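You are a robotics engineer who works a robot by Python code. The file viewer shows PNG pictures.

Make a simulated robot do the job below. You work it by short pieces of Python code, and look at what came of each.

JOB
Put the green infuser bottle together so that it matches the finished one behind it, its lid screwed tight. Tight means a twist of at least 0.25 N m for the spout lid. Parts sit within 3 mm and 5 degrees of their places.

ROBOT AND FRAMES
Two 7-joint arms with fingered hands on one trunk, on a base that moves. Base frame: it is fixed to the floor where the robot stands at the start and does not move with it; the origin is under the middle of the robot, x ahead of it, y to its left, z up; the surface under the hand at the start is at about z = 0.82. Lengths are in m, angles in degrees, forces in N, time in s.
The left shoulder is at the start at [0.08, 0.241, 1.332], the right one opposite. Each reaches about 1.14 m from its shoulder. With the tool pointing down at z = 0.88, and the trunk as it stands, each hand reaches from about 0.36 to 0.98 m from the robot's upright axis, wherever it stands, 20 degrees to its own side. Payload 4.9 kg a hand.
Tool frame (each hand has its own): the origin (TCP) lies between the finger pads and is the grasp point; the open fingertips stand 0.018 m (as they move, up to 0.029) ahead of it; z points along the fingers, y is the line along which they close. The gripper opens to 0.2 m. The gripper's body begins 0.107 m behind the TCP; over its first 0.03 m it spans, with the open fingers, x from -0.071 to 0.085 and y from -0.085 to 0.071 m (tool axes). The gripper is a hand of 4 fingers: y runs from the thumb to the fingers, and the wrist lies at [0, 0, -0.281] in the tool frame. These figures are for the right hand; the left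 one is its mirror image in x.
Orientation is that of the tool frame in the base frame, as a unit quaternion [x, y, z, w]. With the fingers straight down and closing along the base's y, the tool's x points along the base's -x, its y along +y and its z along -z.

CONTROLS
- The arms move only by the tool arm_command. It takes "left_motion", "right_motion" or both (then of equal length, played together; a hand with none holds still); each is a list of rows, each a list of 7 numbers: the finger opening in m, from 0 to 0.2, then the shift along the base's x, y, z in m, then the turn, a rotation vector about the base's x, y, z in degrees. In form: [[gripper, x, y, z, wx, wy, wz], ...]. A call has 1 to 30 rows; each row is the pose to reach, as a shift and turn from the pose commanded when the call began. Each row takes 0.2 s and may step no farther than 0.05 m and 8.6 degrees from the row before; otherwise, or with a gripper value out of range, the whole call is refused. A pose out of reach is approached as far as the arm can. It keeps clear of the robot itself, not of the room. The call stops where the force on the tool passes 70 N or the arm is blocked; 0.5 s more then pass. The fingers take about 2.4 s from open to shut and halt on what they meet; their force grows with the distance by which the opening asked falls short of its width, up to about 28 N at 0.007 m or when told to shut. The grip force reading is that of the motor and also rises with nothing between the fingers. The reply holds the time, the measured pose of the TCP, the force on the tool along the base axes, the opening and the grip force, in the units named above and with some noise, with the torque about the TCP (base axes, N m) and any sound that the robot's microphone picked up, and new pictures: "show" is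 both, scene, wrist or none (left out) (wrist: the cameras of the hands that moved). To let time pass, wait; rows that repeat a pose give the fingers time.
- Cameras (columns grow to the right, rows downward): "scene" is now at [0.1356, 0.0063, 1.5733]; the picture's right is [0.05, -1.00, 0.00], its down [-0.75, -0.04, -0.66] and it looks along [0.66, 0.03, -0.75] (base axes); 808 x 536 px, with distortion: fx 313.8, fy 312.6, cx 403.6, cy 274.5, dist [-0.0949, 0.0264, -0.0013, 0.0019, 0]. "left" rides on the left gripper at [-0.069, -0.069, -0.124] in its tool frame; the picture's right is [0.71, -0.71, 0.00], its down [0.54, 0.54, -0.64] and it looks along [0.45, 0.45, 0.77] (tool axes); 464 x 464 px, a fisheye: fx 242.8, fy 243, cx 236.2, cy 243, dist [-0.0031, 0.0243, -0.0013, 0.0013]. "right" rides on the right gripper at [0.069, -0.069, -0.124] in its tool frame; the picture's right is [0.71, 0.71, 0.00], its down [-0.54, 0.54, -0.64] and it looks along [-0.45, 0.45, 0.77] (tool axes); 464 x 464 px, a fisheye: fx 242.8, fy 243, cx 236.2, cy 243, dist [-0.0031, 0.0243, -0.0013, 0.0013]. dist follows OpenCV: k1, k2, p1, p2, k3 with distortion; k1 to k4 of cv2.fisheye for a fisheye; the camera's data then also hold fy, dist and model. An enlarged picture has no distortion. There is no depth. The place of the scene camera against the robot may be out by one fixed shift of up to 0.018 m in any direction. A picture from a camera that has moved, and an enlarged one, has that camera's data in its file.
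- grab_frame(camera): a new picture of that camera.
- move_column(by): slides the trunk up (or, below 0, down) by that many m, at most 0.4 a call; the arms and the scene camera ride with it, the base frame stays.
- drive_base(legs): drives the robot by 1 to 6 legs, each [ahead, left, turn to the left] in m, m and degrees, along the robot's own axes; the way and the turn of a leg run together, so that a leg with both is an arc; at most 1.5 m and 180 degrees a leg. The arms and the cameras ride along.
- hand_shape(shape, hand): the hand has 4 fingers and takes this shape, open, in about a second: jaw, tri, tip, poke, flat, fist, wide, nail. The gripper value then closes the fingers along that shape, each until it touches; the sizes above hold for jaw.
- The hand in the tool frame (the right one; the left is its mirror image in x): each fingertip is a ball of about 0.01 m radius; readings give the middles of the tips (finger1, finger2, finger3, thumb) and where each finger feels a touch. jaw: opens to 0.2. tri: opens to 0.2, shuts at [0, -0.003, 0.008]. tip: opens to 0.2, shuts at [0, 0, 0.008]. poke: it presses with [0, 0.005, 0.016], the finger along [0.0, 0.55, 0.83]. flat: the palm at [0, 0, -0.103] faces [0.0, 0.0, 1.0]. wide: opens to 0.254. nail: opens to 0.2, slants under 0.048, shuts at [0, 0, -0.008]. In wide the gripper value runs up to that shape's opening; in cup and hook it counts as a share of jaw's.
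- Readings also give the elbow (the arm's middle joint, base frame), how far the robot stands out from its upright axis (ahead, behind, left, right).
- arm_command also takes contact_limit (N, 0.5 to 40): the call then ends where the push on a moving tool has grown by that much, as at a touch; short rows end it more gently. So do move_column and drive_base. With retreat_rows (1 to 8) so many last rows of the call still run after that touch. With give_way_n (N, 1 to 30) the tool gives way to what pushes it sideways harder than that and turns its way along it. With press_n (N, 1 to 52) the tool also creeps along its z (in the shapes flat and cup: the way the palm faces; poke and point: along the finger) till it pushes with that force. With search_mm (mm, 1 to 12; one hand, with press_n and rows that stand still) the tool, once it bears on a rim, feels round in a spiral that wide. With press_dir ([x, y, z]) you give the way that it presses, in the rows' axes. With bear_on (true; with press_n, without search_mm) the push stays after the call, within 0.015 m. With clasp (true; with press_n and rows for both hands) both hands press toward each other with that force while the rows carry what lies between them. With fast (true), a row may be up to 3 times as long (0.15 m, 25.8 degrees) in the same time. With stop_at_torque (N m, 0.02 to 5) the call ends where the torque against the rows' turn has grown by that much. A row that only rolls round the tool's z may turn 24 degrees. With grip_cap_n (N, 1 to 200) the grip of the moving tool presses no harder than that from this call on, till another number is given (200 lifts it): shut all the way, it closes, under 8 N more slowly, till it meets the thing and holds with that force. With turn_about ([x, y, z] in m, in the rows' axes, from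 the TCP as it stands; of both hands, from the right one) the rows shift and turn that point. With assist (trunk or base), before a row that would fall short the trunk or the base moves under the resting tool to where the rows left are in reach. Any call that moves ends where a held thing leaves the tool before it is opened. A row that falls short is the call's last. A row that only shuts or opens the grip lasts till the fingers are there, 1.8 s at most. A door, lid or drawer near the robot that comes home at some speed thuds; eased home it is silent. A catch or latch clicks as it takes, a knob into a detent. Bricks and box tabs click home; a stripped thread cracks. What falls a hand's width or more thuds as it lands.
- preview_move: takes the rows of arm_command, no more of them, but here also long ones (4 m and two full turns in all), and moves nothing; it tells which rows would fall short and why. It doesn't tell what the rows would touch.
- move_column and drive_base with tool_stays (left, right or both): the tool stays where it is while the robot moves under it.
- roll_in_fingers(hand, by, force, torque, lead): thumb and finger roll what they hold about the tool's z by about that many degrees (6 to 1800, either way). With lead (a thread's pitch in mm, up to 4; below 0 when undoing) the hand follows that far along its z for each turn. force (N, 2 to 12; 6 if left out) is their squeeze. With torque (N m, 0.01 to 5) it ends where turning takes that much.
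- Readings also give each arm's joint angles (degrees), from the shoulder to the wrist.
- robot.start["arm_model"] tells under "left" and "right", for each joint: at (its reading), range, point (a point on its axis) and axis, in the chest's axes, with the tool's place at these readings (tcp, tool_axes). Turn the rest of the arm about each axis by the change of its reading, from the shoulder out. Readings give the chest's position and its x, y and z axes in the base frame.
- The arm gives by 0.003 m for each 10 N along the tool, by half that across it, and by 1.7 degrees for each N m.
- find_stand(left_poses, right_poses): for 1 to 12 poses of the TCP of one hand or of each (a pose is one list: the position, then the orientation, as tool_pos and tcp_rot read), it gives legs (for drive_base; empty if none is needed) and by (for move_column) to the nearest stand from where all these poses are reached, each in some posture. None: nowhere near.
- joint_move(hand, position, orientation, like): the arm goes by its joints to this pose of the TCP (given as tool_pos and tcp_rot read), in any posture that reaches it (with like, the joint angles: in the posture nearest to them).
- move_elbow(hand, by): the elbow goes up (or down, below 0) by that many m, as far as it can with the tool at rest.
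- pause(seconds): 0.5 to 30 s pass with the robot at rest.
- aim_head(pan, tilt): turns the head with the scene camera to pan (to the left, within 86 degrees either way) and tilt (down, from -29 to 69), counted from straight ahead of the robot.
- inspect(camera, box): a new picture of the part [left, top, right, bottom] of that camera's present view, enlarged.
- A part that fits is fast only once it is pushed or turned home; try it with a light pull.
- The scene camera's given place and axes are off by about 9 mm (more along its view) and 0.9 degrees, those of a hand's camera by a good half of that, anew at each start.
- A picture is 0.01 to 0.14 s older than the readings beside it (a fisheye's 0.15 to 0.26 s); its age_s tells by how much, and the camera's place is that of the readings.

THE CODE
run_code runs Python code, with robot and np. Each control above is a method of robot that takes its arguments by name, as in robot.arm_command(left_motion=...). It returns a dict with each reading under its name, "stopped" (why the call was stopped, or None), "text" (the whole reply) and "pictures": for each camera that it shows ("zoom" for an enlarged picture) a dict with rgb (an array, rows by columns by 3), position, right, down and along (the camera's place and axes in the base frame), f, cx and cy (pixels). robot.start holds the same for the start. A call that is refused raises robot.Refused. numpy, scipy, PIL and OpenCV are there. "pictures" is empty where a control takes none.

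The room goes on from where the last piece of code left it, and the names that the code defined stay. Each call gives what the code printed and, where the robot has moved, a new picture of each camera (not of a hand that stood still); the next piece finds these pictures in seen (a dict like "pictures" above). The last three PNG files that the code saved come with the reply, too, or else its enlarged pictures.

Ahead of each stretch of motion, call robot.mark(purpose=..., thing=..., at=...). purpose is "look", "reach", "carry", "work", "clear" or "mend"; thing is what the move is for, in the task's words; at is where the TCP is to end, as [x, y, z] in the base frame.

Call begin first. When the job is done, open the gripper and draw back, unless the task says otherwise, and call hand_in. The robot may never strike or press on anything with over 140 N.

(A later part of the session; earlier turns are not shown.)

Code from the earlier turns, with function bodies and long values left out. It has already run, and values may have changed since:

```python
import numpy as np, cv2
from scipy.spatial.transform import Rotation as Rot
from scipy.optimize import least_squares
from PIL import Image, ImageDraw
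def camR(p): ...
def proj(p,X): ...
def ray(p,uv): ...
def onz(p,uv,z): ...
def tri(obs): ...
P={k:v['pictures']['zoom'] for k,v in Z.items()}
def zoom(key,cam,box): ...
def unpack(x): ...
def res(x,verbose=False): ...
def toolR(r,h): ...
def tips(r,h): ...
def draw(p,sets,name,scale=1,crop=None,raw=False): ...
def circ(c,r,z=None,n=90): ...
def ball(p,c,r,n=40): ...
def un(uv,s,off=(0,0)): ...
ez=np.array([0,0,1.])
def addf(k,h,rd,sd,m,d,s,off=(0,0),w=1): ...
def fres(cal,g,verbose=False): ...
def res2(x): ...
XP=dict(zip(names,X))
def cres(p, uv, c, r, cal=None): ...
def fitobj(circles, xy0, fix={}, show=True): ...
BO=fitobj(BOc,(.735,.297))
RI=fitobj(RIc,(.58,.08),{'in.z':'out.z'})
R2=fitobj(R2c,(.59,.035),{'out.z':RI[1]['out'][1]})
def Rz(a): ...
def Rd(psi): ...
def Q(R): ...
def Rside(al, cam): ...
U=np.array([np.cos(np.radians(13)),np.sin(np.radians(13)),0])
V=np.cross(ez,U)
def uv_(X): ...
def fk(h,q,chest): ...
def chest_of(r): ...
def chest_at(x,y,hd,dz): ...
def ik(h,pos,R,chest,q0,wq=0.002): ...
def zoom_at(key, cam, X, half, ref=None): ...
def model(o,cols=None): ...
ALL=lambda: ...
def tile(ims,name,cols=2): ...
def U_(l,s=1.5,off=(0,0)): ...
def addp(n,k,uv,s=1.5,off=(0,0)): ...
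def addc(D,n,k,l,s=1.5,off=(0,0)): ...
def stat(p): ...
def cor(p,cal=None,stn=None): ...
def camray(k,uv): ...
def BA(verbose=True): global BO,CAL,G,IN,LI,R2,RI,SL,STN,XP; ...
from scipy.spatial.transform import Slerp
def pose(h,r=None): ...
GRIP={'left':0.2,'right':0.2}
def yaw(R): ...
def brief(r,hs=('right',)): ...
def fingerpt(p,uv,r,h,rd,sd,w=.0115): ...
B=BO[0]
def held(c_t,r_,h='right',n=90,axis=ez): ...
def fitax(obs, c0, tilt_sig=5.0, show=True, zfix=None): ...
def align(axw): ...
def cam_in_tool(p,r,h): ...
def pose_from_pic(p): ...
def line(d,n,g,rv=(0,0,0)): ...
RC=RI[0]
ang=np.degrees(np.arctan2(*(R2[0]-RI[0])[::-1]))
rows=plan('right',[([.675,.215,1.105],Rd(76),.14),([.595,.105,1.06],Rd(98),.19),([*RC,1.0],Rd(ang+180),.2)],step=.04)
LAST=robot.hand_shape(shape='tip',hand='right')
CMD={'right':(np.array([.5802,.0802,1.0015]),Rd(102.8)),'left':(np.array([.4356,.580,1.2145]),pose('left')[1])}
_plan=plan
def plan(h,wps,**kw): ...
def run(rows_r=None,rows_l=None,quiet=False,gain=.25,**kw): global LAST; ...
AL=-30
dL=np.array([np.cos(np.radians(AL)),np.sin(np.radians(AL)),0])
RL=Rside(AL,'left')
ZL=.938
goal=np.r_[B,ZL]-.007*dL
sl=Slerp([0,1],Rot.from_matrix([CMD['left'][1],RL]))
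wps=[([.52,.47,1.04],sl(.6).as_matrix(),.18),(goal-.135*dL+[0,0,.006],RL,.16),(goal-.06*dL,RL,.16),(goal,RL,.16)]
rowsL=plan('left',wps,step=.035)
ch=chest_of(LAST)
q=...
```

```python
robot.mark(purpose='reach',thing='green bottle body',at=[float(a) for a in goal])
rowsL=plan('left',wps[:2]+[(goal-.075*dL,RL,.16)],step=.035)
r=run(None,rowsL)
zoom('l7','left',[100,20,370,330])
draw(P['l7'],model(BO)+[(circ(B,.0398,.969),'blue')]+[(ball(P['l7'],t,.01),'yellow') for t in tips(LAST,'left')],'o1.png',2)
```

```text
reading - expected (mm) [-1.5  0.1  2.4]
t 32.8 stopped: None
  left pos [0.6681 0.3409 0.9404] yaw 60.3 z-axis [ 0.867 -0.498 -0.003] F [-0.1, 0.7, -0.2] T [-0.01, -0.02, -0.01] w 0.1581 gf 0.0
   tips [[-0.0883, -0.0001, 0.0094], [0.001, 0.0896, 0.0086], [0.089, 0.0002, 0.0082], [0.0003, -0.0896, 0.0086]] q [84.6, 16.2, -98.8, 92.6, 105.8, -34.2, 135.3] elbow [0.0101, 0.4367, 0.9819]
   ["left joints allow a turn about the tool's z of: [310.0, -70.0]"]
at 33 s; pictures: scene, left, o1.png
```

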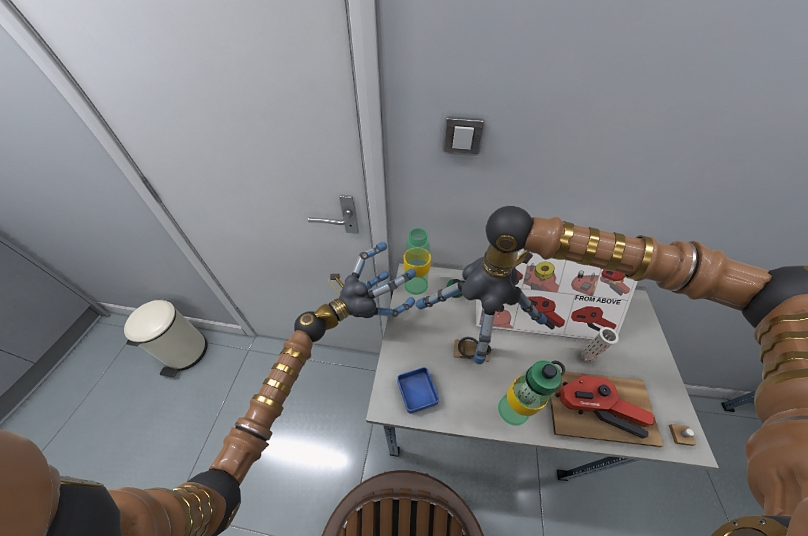

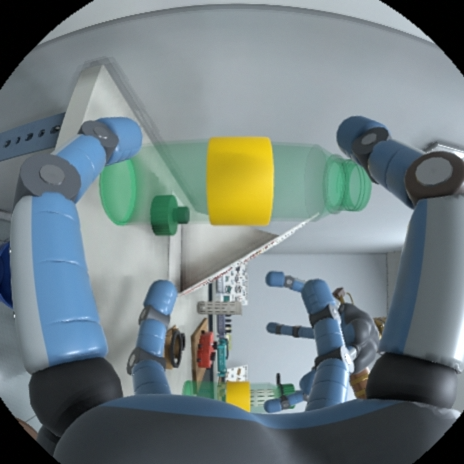

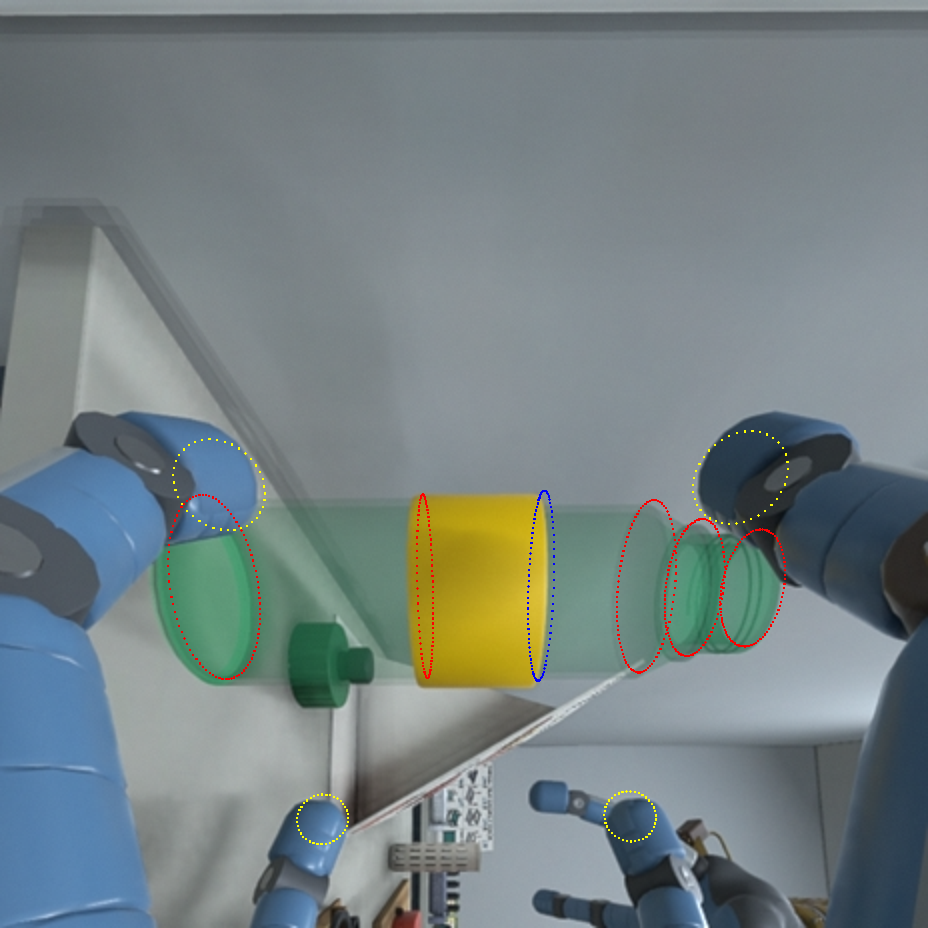

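```python
lL=np.cross(ez,dL); goal2=goal-.0015*lL+[0,0,-.001]
r=run(None,plan('left',[(goal2,RL,.15)],step=.02))
r=run(None,[[0.0,0,0,0,0,0,0]]*2,grip_cap_n=20)
print(r.get('left_touch'),r.get('left_mean force'))
zoom('s8','scene',[380,222,460,305])
draw(P['s8'],model(BO)+[(circ(B,.0398,.969),'blue')],'o3.png',1.5)
```

```text
reading - expected (mm) [-0.3 -1.5  2.3]
t 34.4 stopped: None
  left pos [0.7335 0.3005 0.9393] yaw 60.1 z-axis [ 0.865 -0.501 -0.003] F [-0.1, 1.5, 0.5] T [0.01, 0.01, 0.0] w 0.149 gf 0.1
   tips [[-0.0845, 0.0002, 0.0083], [0.0, 0.0853, 0.0078], [0.0845, 0.0004, 0.0086], [0.0, -0.0858, 0.008]] q [56.9, 18.3, -79.3, 85.0, 110.8, -27.5, 132.0] elbow [0.0731, 0.4476, 0.9906]
   ["left joints allow a turn about the tool's z of: [300.0, -70.0]"]
  reading - expected (mm) [-0.2 -1.2  2. ]
t 37.3 stopped: None
  left pos [0.7335 0.3004 0.9396] yaw 60.3 z-axis [ 0.867 -0.499 -0.004] F [-0.8, 0.0, 1.8] T [-0.02, 0.02, 0.0] w 0.1015 gf 19.5
   tips [[-0.0603, -0.0033, 0.0061], [0.005, 0.057, 0.0065], [0.0539, 0.0047, 0.0073], [-0.0003, -0.0606, 0.0077]] q [56.9, 18.4, -79.4, 85.0, 110.7, -27.4, 132.2] elbow [0.0731, 0.4476, 0.9906]
   ["left joints allow a turn about the tool's z of: [300.0, -70.0]", 'left_touch: [[-0.0566, -0.0004, 0.0072], [0.001, 0.0521, 0.0064], [0.0498, -0.0004, 0.0064], [0.0054, -0.0557, 0.0079]]']
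[[-0.0566, -0.0004, 0.0072], [0.001, 0.0521, 0.0064], [0.0498, -0.0004, 0.0064], [0.0054, -0.0557, 0.0079]] [0.1, -0.14, 0.66]
at 37 s; pictures: scene, left, o3.png
```

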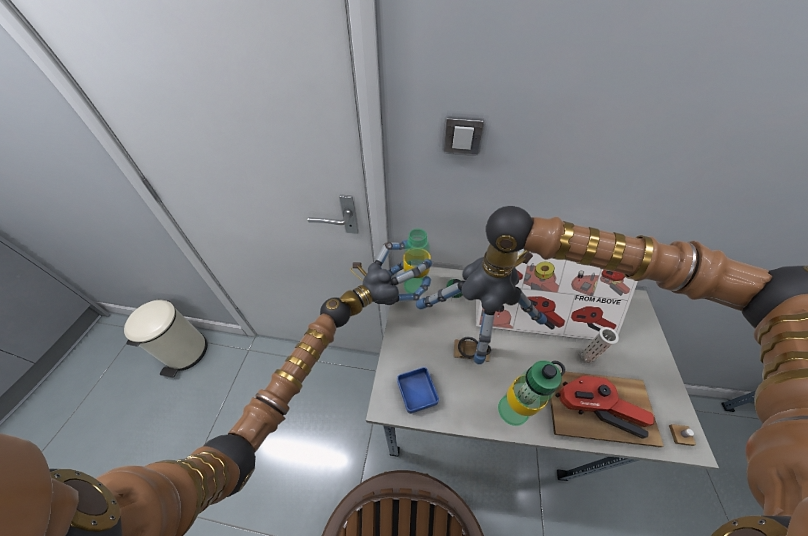

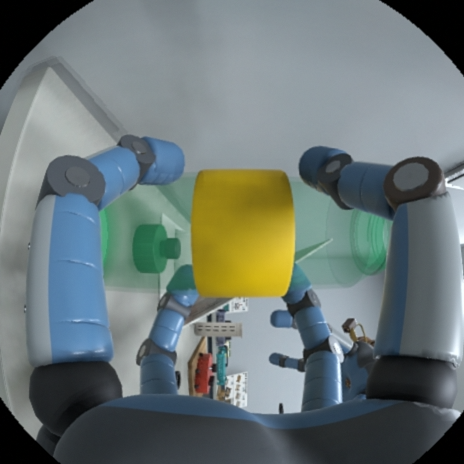

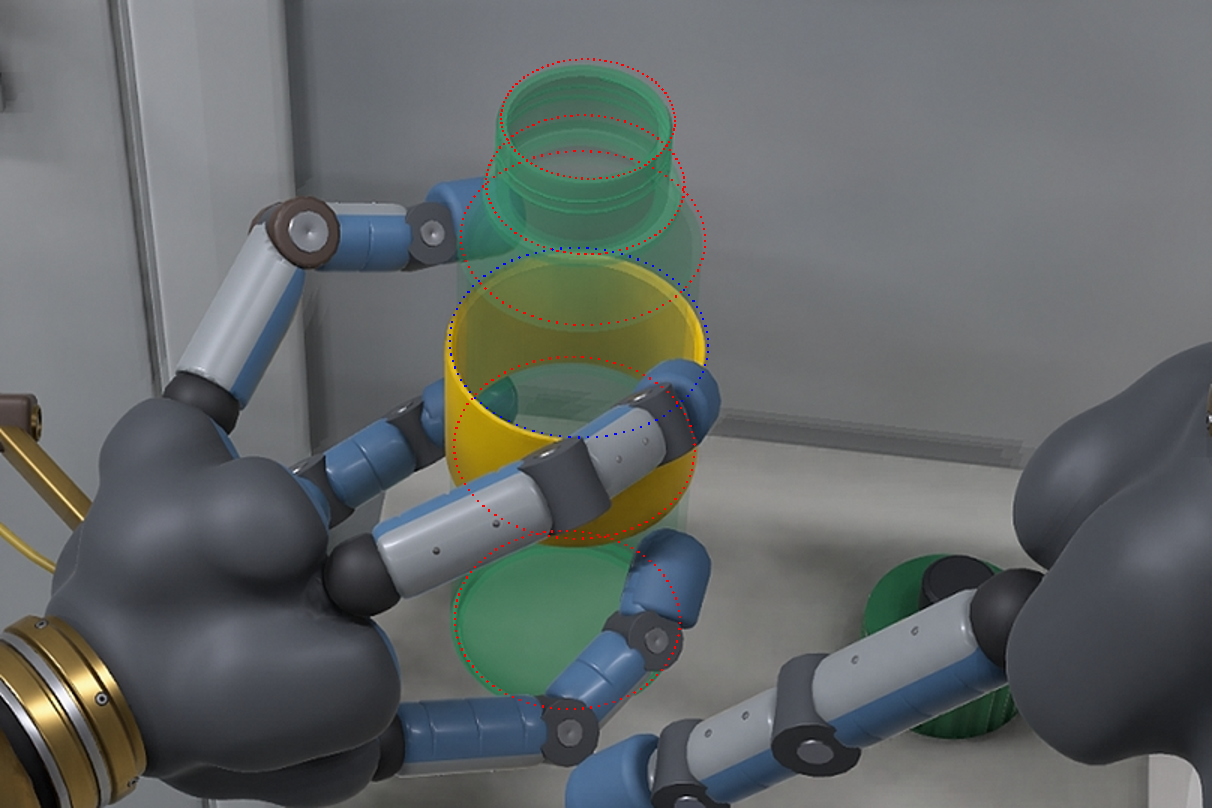

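```python
d=-.038*U+.008*V; p0,R0L=CMD['left']
robot.mark(purpose='carry',thing='green bottle body',at=[float(a) for a in p0+d])
r=run(None,plan('left',[(p0+.12*d+[0,0,.004],R0L,0),(p0+.9*d+[0,0,.004],R0L,0),(p0+d+[0,0,.003],R0L,0)],step=.012),gain=0)
r=run(None,line([0,0,-.007],4,0.0),contact_limit=3)
zoom('s9','scene',[378,228,458,312]); zoom('l9','left',[300,170,420,300])
B2=B+d[:2]
BO2=(B2,BO[1])
draw(P['s9'],model(BO2)+[(circ(B2,.0398,.969),'blue')],'o3.png',1.5)
draw(P['l9'],model(BO2)+[(circ(B2,.0398,.969),'blue')],'o2.png',2)
```

```text
reading - expected (mm) [ 0.7 -2.4  0.9]
t 38.9 stopped: None
  left pos [0.6956 0.2984 0.9415] yaw 60.2 z-axis [ 0.866 -0.499 -0.004] F [0.5, -0.8, -1.2] T [-0.02, 0.02, 0.0] w 0.1016 gf 20.2
   tips [[-0.0621, -0.0035, 0.0068], [0.0047, 0.0572, 0.0071], [0.0546, 0.0042, 0.0065], [-0.0003, -0.0606, 0.0077]] q [73.8, 15.0, -92.6, 91.2, 104.2, -29.7, 136.0] elbow [0.0332, 0.4267, 0.9792]
   ["left joints allow a turn about the tool's z of: [310.0, -70.0]", 'left_touch: [[-0.0571, 0.001, 0.0075], [0.0005, 0.054, 0.007], [0.0505, -0.0002, 0.006], [0.0051, -0.0567, 0.0081]]']
t 40.0 stopped: stopped in row 3 (left hand): the force on the tool changed by as much as was asked; the commanded pose now lies on the row's line, as far along as the tool got
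  left pos [0.6949 0.2996 0.9395] yaw 60.4 z-axis [ 0.868 -0.497 -0.004] F [0.0, 1.2, 0.7] T [0.0, 0.03, -0.01] w 0.1017 gf 20.8
   tips [[-0.0621, -0.0035, 0.0068], [0.0047, 0.0572, 0.0071], [0.0546, 0.0042, 0.0065], [-0.0003, -0.0606, 0.0077]] q [73.5, 15.0, -92.2, 90.9, 104.3, -29.9, 135.8] elbow [0.0343, 0.4262, 0.9786]
   ["left joints allow a turn about the tool's z of: [310.0, -70.0]", "stopped in row 3 (left hand): the force on the tool changed by as much as was asked; the commanded pose now lies on the row's line, as far along as the tool got", 'left_touch: [[-0.0571, 0.0009, 0.0081], [0.0003, 0.0527, 0.0066], [0.05, 0.0, 0.0057], [0.0046, -0.0564, 0.007]]']
at 40 s; pictures: scene, left, o3.png, o2.png
```

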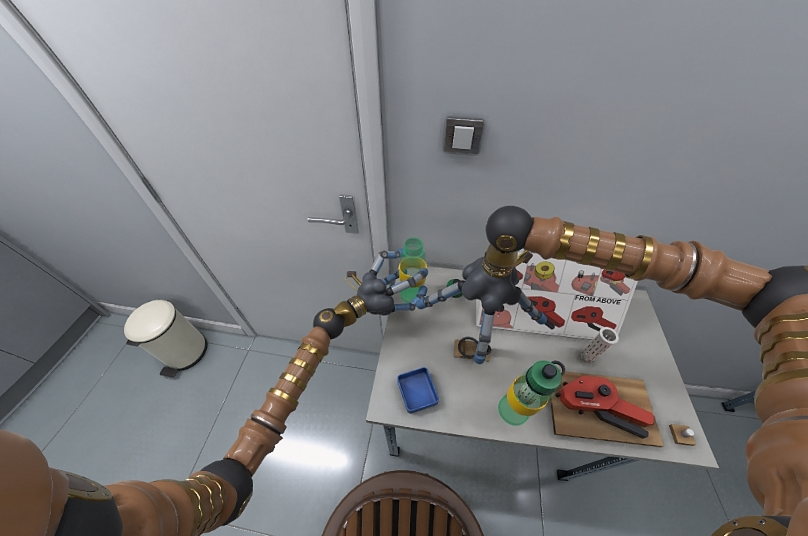

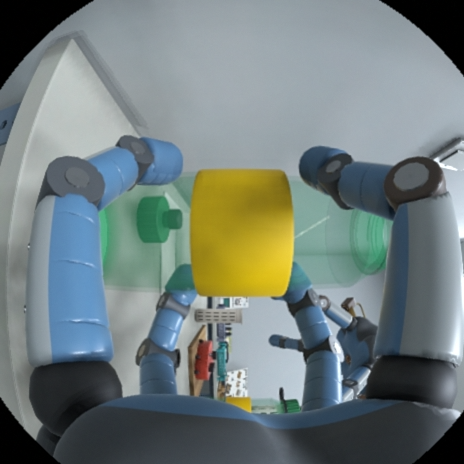

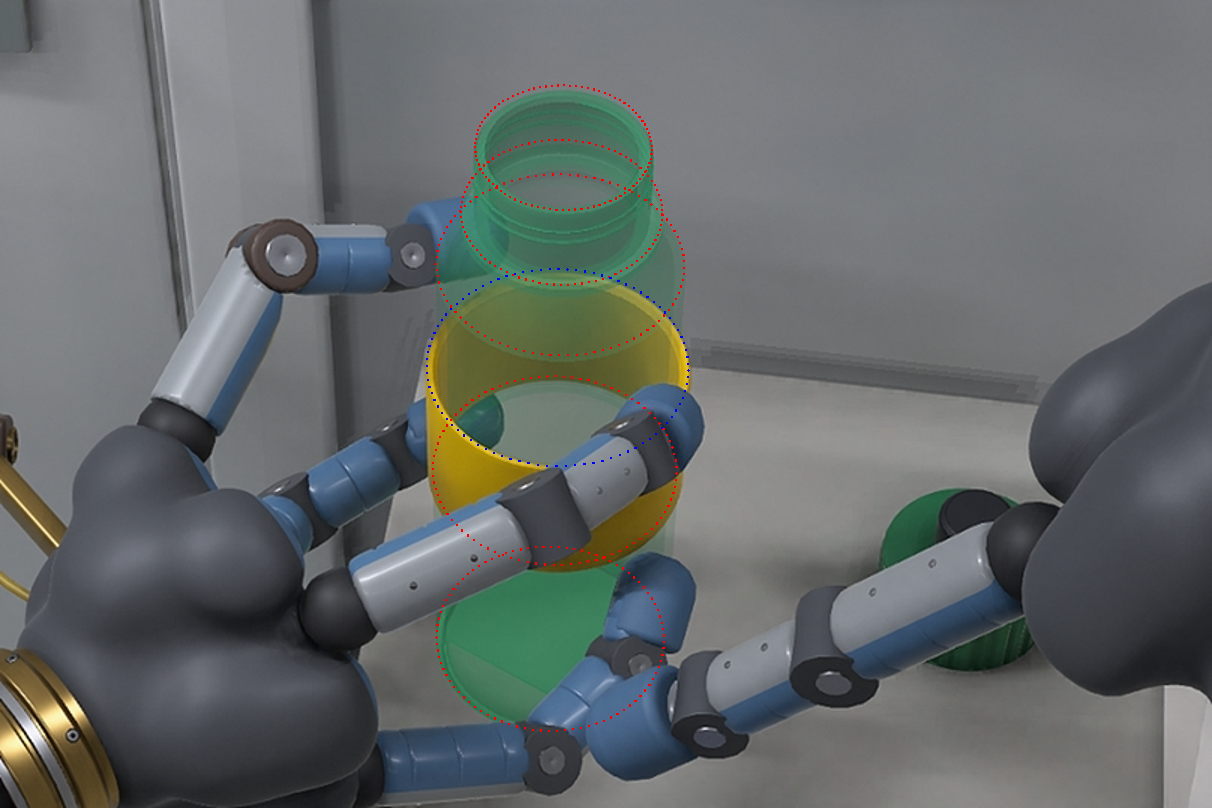

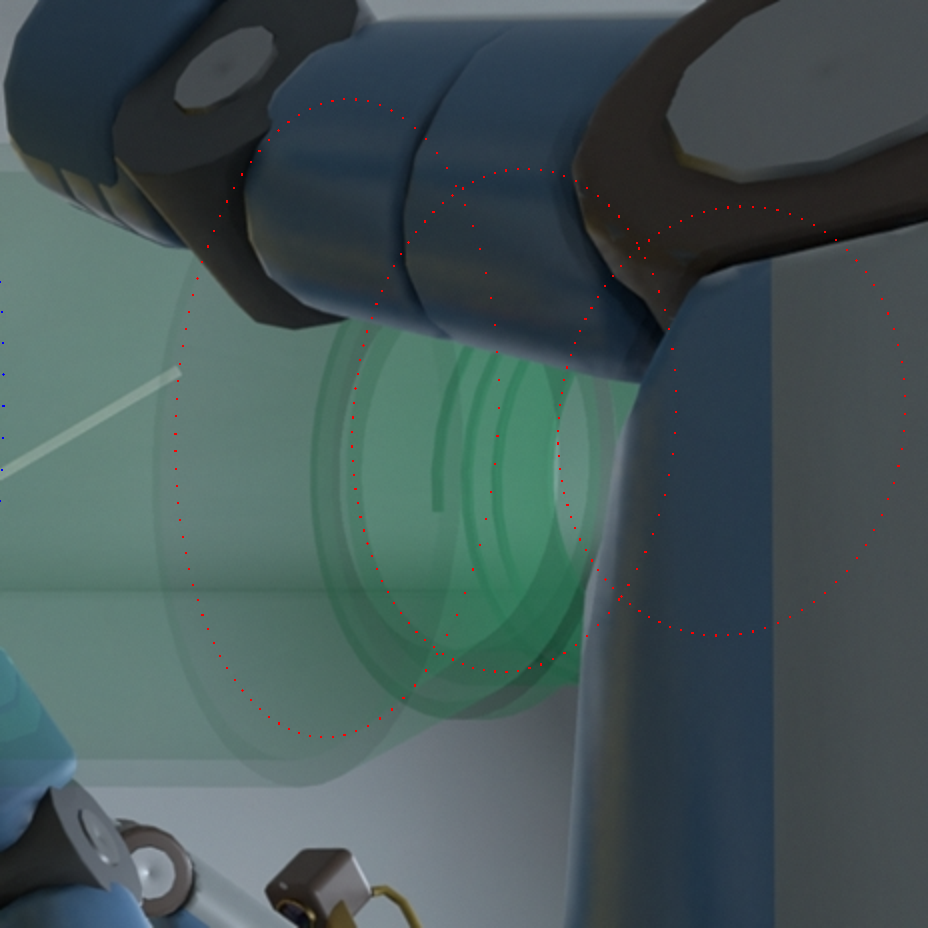

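```python
robot.mark(purpose='reach',thing='carry loop',at=[float(RC[0]),float(RC[1]),.851])
r=run(plan('right',[([*RC,.875],Rd(ang+180),.086)],step=.03))
zoom('r10','right',[150,110,330,290]); zoom('s10','scene',[435,318,510,372])
tp=[(ball(P['r10'],t,.01),'yellow') for t in tips(LAST,'right')]
draw(P['r10'],ALL()+tp,'o1.png',2.5)
draw(P['s10'],ALL()+[(ball(P['s10'],t,.01),'yellow') for t in tips(LAST,'right')],'o2.png',1.5)
print(pose_from_pic(P['r10'])[0],CMD['right'][0])
```

```text
reading - expected (mm) [-0.5  0.1 -1.9]
t 41.9 stopped: None
  right pos [0.5756 0.0794 0.8731] yaw 102.7 z-axis [-0.003  0.002 -1.   ] F [0.6, 0.0, 0.3] T [-0.05, 0.0, 0.0] w 0.1103 gf 0.0
   tips [[0.1422, -0.0006, -0.0091], [-0.0002, 0.0585, 0.0078], [-0.143, -0.0004, -0.0113], [-0.0004, -0.0717, 0.0073]] q [50.2, 68.9, -110.7, 114.0, 62.0, -81.0, -104.0] elbow [0.5262, -0.3252, 1.2375]
   ["right joints allow a turn about the tool's z of: [310.0, -80.0]", 'left_touch: [[-0.057, 0.0006, 0.0078], [0.0004, 0.0528, 0.0082], [0.0501, 0.0012, 0.0061], [0.0047, -0.0573, 0.0073]]']
[0.5756 0.0797 0.8713] [0.576  0.0794 0.8745]
at 42 s; pictures: scene, right, o1.png, o2.png
```

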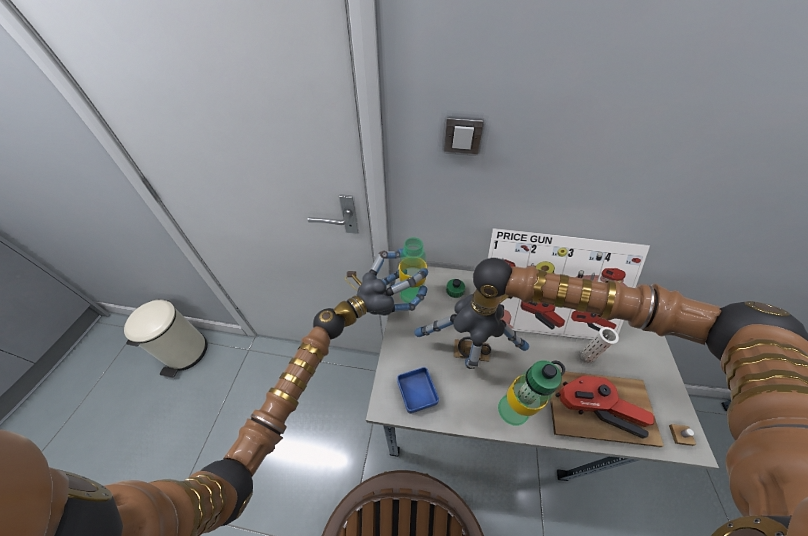

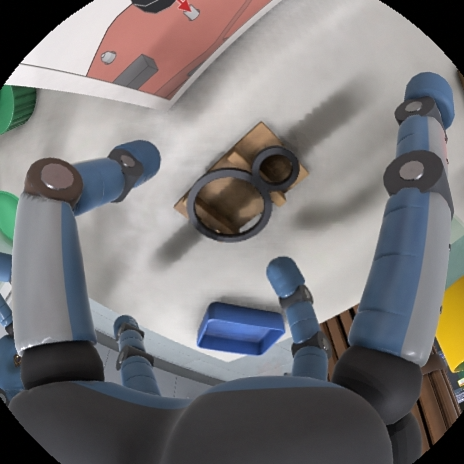

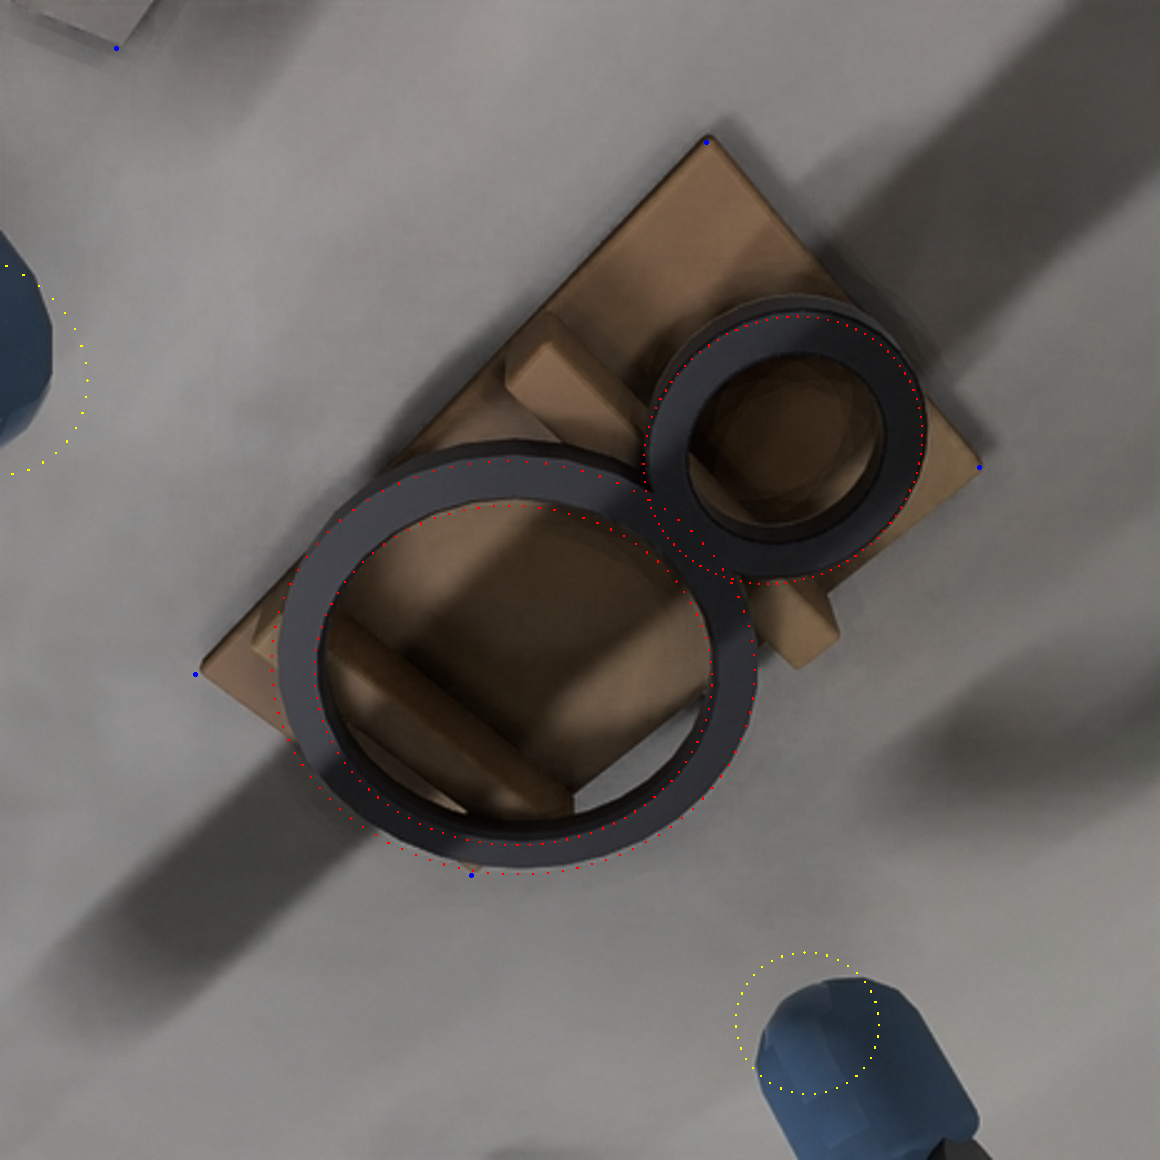

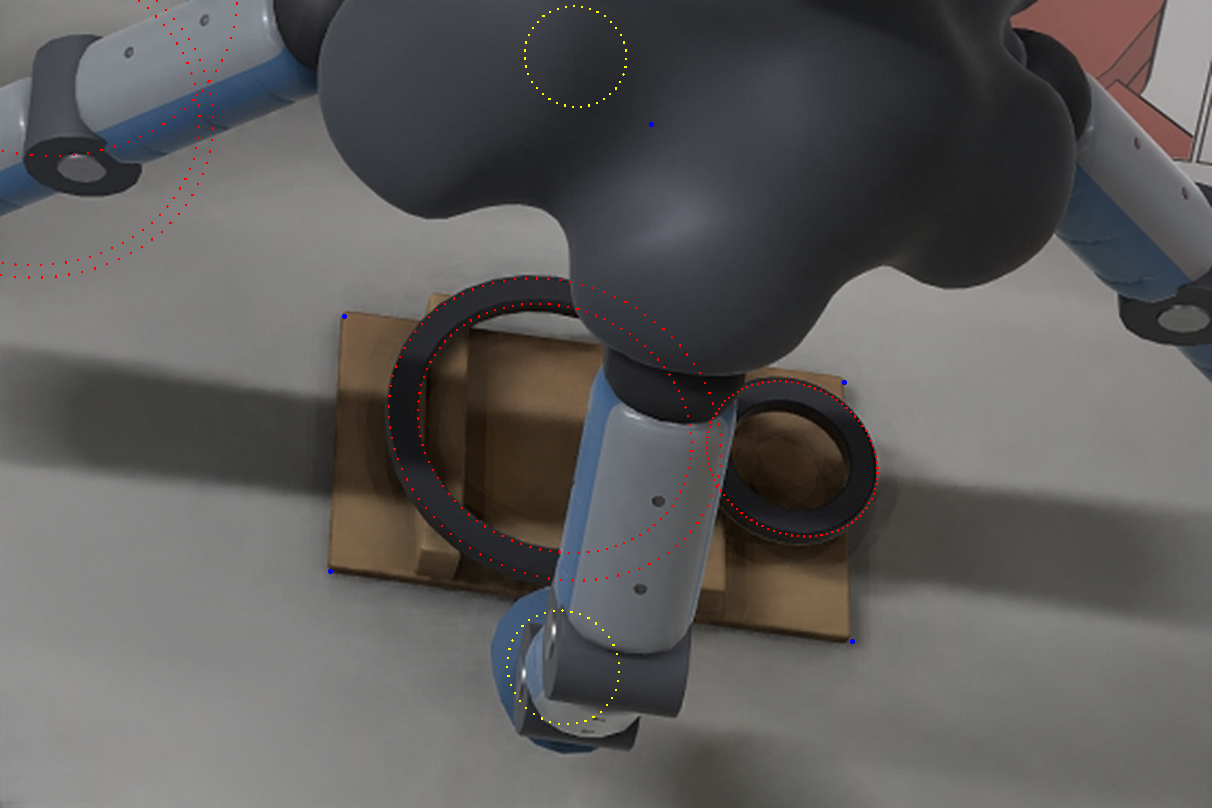

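```python
def locate(k,circles,pts=(),show=True):
    # shift of a picture's camera (base axes) that best fits known circles and points; gives the TCP too
    q0=cor(P[k])
    def f(x):
        out=[x/2.5]; o=q0['position']+x/1000
        for uv,c,r_ in circles:
            d=ray(q0,uv); Xp=o+d*((c[2]-o[2])/d[:,2])[:,None]; v=Xp[:,:2]-c[:2]; nn=np.linalg.norm(v,axis=1); u=v/nn[:,None]
            out.append((nn-r_)*np.abs(d[:,2])/np.hypot(d[:,2],(d[:,:2]*u).sum(1))/.0003)
        for uv,X in pts:
            d=ray(q0,uv)[0]; v=X-o; out.append((v-d*(v@d))/.0006)
        return np.concatenate(out)
    s=least_squares(f,np.zeros(3),loss='soft_l1'); t=pose_from_pic(P[k])[0]+s.x/1000
    if show: print('shift mm',s.x,'tcp',t,'rms',np.sqrt(np.mean(f(s.x)[3:]**2)))
    return t
t=locate('r10',[(U_([(277,660),(757,670),(520,868),(515,455)],2.5),np.r_[RC,.8449],.032),(U_([(317,660),(712,660),(515,499)],2.5),np.r_[RC,.8449],.0264),(U_([(646,455),(927,430),(795,309),(780,577)],2.5),np.r_[R2[0],.8449],.0163)],
   [(U_([(708,135)],2.5),XP['rD']),(U_([(199,670)],2.5),XP['rA']),(U_([(982,463)],2.5),XP['rC'])])
est=.5*t+.25*CMD['right'][0]+.25*pose('right')[0]; print(est); CMD['right']=(est,CMD['right'][1])
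r=run(plan('right',[([*RC,.851],CMD['right'][1],.08)],step=.01))
r=run([[0.0,0,0,0,0,0,0]],grip_cap_n=12)
zoom('r11','right',[150,130,330,310])
draw(P['r11'],ALL()+[(ball(P['r11'],t,.01),'yellow') for t in tips(LAST,'right')],'o1.png',2.5)
```

```text
shift mm [-0.1798  0.552   0.8603] tcp [0.5754 0.0803 0.8722] rms 0.38897717827031664
[0.5756 0.0798 0.873 ]
  reading - expected (mm) [ 1.7 -1.5  0.1]
t 44.5 stopped: None
  right pos [0.5778 0.0778 0.8511] yaw 102.7 z-axis [-0.002  0.001 -1.   ] F [0.2, 0.0, -1.0] T [0.03, 0.0, 0.0] w 0.0822 gf 0.1
   tips [[0.1457, 0.0006, -0.0127], [0.0004, 0.0502, 0.0083], [-0.1448, -0.0004, -0.0122], [0.0, -0.0513, 0.0082]] q [50.2, 67.8, -112.1, 112.0, 60.6, -79.5, -104.9] elbow [0.5232, -0.3239, 1.2297]
   ["right joints allow a turn about the tool's z of: [310.0, -80.0]", 'left_touch: [[-0.0569, 0.0006, 0.0079], [-0.0007, 0.053, 0.0071], [0.05, -0.0003, 0.0064], [0.0052, -0.0573, 0.0081]]']
  reading - expected (mm) [ 1.4 -0.8  2.1]
t 46.2 stopped: None
  right pos [0.5779 0.0782 0.8531] yaw 102.7 z-axis [-0.002  0.001 -1.   ] F [-0.5, 0.6, 1.5] T [-0.03, 0.04, 0.02] w 0.0589 gf 4.9
   tips [[0.1317, 0.0007, -0.0033], [0.0003, 0.0397, 0.0078], [-0.1335, 0.0008, -0.0025], [0.0002, -0.0353, 0.0077]] q [50.2, 67.8, -112.1, 112.1, 60.7, -79.5, -104.9] elbow [0.5211, -0.3257, 1.2285]
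   ["right joints allow a turn about the tool's z of: [310.0, -80.0]", 'left_touch: [[-0.0566, 0.0012, 0.008], [0.0003, 0.0533, 0.007], [0.0502, -0.0002, 0.0058], [0.0045, -0.057, 0.0088]]', 'right_touch: [-, [0.0003, 0.0338, 0.0105], -, [-0.001, -0.0298, 0.0113]]']
at 46 s; pictures: scene, right, o1.png
```

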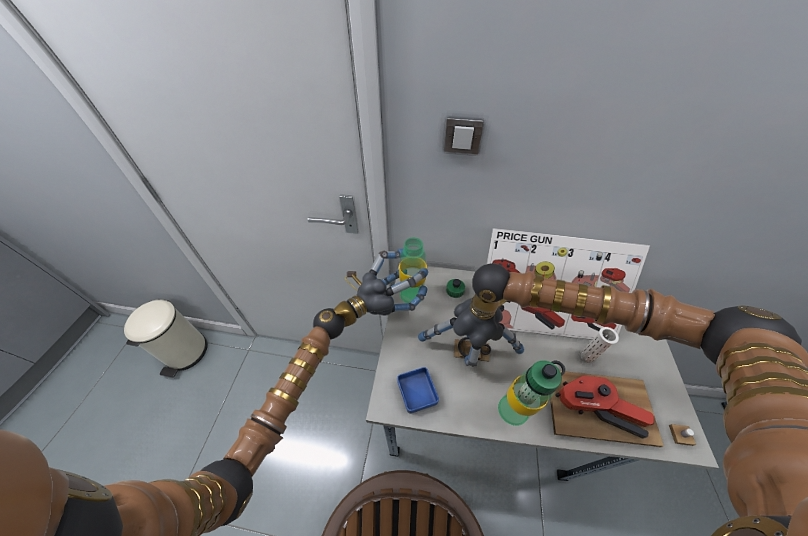

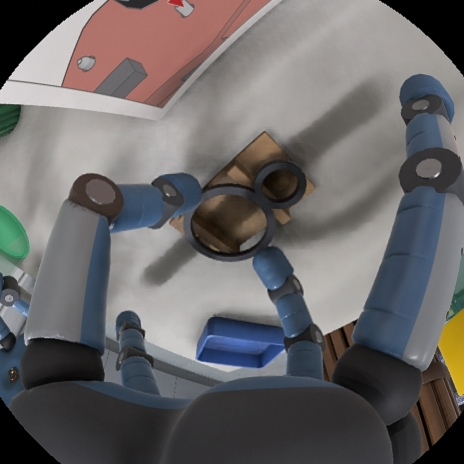

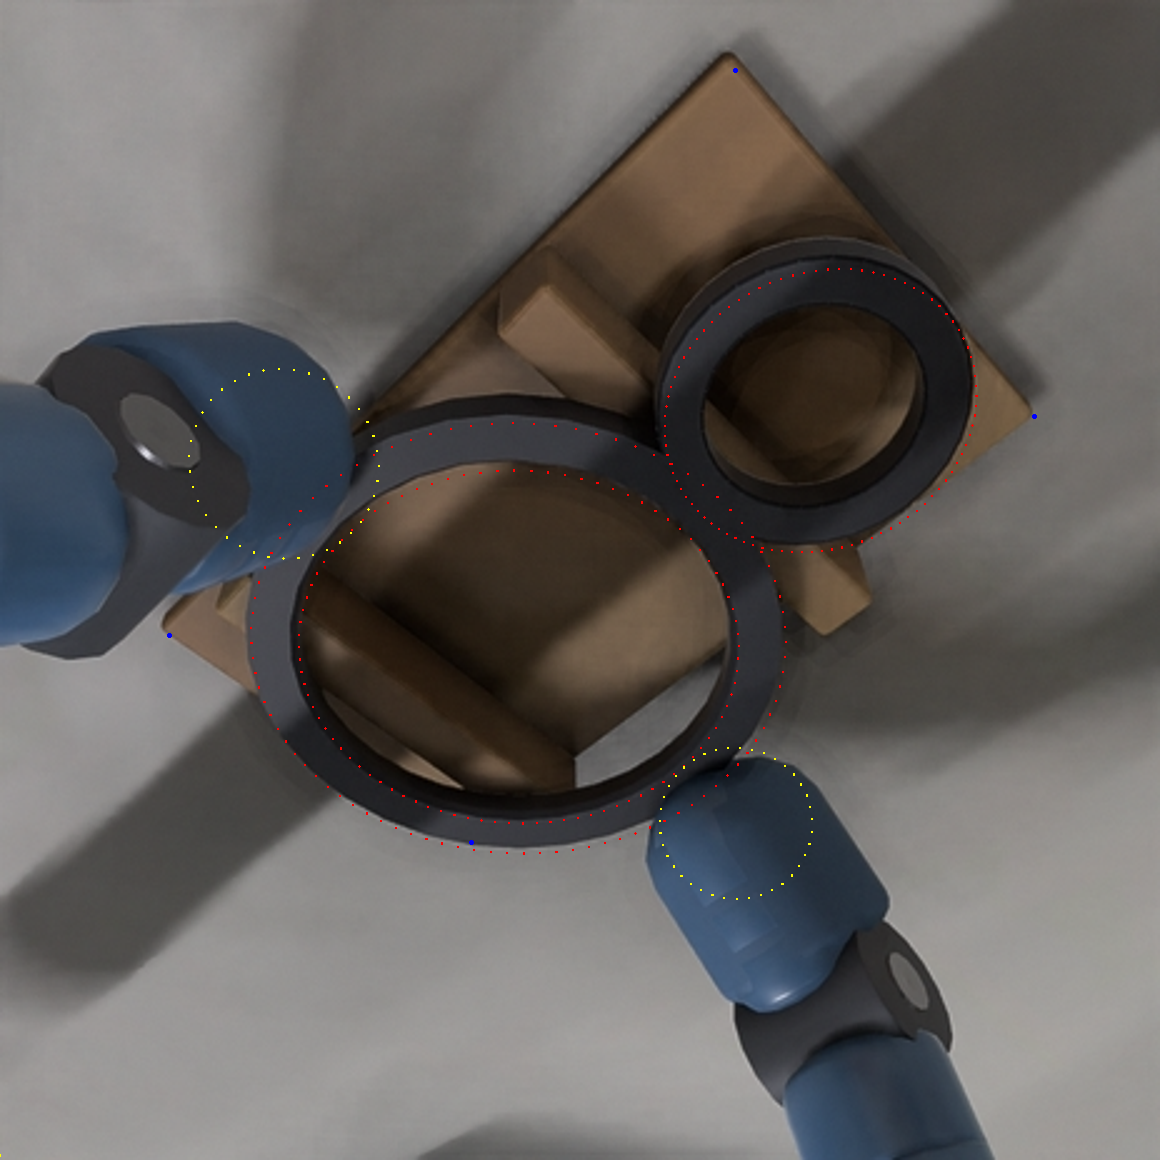

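```python
t=locate('r11',[(U_([(247,635),(781,640),(520,847),(510,415)],2.5),np.r_[RC,.8449],.032),(U_([(291,635),(731,635),(510,461)],2.5),np.r_[RC,.8449],.0264),(U_([(660,405),(974,385),(835,256),(800,543)],2.5),np.r_[R2[0],.8449],.0163)],
   [(U_([(729,52)],2.5),XP['rD']),(U_([(161,625)],2.5),XP['rA']),(U_([(1033,411)],2.5),XP['rC'])])
print(pose_from_pic(P['r11'])[0]); print(LAST['text'])
zoom('s11','scene',[435,318,510,372]); draw(P['s11'],ALL()+[(ball(P['s11'],t,.01),'yellow') for t in tips(LAST,'right')],'o2.png',1.5)
```

```text
shift mm [-1.3419  0.066   0.0452] tcp [0.5781 0.0788 0.8526] rms 0.531272596576074
[0.5795 0.0787 0.8525]
time: 46.2
left_tool_pos: [0.6948, 0.2997, 0.9395]
left_tcp_rot: [0.563, -0.43, 0.7, -0.091]
left_contact_force: [-0.3, 0.6, 1.3]
left_mean force: [0.28, -0.2, 0.85]
left_wrist_torque: [-0.01, 0.06, 0.0]
left_gripper_width: 0.1016
left_finger_force: 20.2
left_shape: jaw
left_fingertips: [[-0.0621, -0.0035, 0.0068], [0.0047, 0.0572, 0.0071], [0.0546, 0.0042, 0.0065], [-0.0003, -0.0606, 0.0077]]
left_touch: [[-0.0566, 0.0012, 0.008], [0.0003, 0.0533, 0.007], [0.0502, -0.0002, 0.0058], [0.0045, -0.057, 0.0088]]
left_joint angles: [73.5, 14.9, -92.2, 90.9, 104.4, -30.0, 135.7]
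left_elbow: [0.0343, 0.4262, 0.9786]
right_tool_pos: [0.5779, 0.0782, 0.8531]
right_tcp_rot: [0.781, -0.625, -0.001, 0.0]
right_contact_force: [-0.5, 0.6, 1.5]
right_mean force: [-0.06, 0.15, 0.62]
right_wrist_torque: [-0.03, 0.04, 0.02]
right_gripper_width: 0.0589
right_finger_force: 4.9
right_shape: tip
right_fingertips: [[0.1317, 0.0007, -0.0033], [0.0003, 0.0397, 0.0078], [-0.1335, 0.0008, -0.0025], [0.0002, -0.0353, 0.0077]]
right_touch: [-, [0.0003, 0.0338, 0.0105], -, [-0.001, -0.0298, 0.0113]]
right_joint angles: [50.2, 67.8, -112.1, 112.1, 60.7, -79.5, -104.9]
right_elbow: [0.5211, -0.3257, 1.2285]
right joints allow a turn about the tool's z of: [310.0, -80.0]
trunk travel left (down, up): [-0.431, 0.409]
robot x, y, heading: [-0.002, 0.058, 19.0]
stands out: [0.789, 0.3, 0.416, 0.605]
chest position: [0.0052, 0.061, 1.4129]
chest axes: [[0.9465, 0.3227, -0.0036], [-0.3227, 0.9465, 0.0006], [0.0036, 0.0006, 1.0]]
head pan, tilt: [2.9, 48.8]
at 46 s; pictures: o2.png
```

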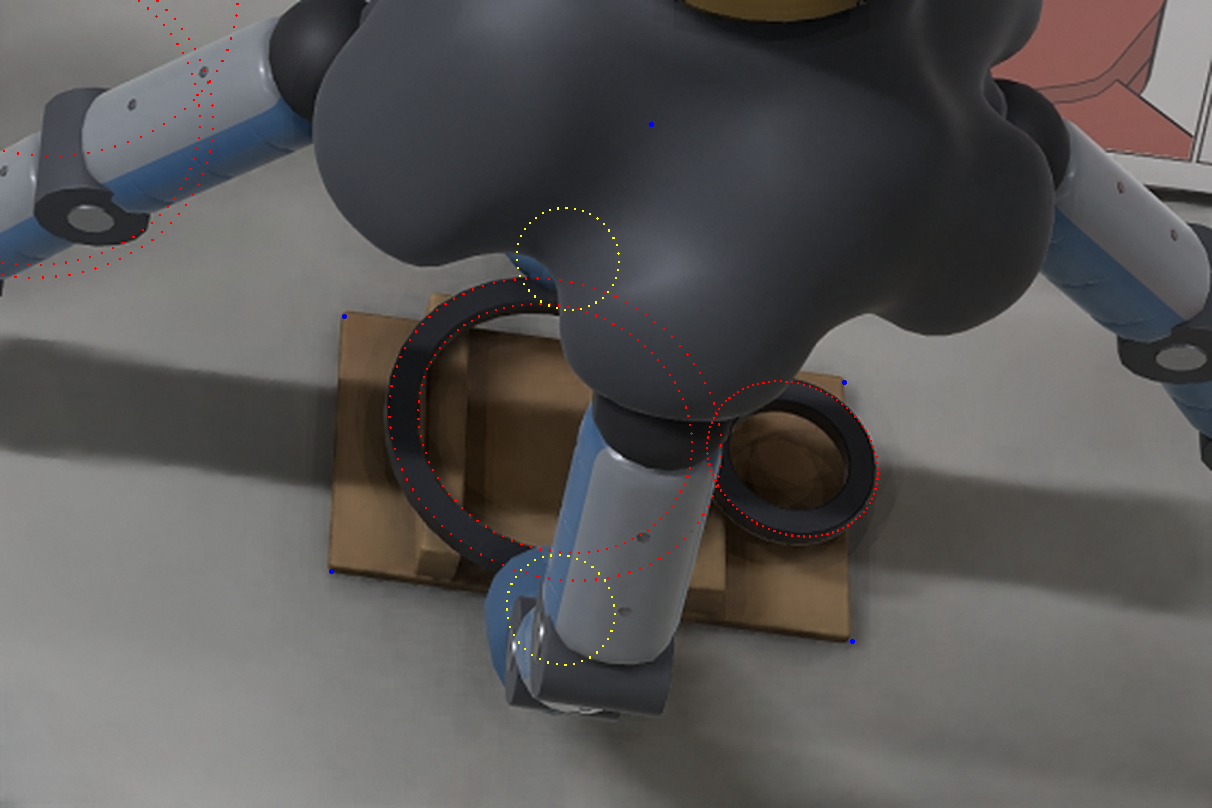

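```python
CMD['right']=(np.array([.5776,.0786,.8524]),CMD['right'][1])
pos,R=CMD['right']; ring_t=R.T@(np.r_[RC,.8449]-pos); loop_t=R.T@(np.r_[R2[0],.8449]-pos); print(ring_t,loop_t)
B2=B2-.002*U[:2]
robot.mark(purpose='carry',thing='carry loop',at=[float(B2[0]),float(B2[1]),1.048])
r=run(plan('right',[(pos+[0,0,.05],R,0)],step=.014))
zoom('r12','right',[150,130,330,310])
Image.fromarray(np.hstack([P['r11']['rgb'],P['r12']['rgb']])).resize((1856,928)).save('o1.png')
```

```text
[-0.0011  0.0013  0.0075] [0.0445 0.0012 0.0075]
t 47.9 stopped: stopped in row 6 (right hand): the held thing left the tool; the commanded pose is now the measured one
  right pos [0.5757 0.0772 0.8944] yaw 102.7 z-axis [-0.002  0.001 -1.   ] F [0.4, 0.4, 0.2] T [0.01, -0.01, 0.03] w 0.0397 gf 0.0
   tips [[0.1442, -0.0008, -0.012], [-0.0006, 0.0305, 0.0081], [-0.1448, 0.0011, -0.0118], [0.0002, -0.029, 0.0083]] q [50.5, 70.6, -109.4, 115.5, 63.9, -81.9, -103.6] elbow [0.5279, -0.3253, 1.2525]
   ["right joints allow a turn about the tool's z of: [300.0, -80.0]", 'stopped in row 6 (right hand): the held thing left the tool; the commanded pose is now the measured one', 'left_touch: [[-0.0568, 0.0015, 0.0075], [0.0004, 0.0534, 0.0073], [0.0502, -0.0003, 0.0062], [0.0051, -0.0567, 0.0072]]']
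at 48 s; pictures: scene, right, o1.png
```

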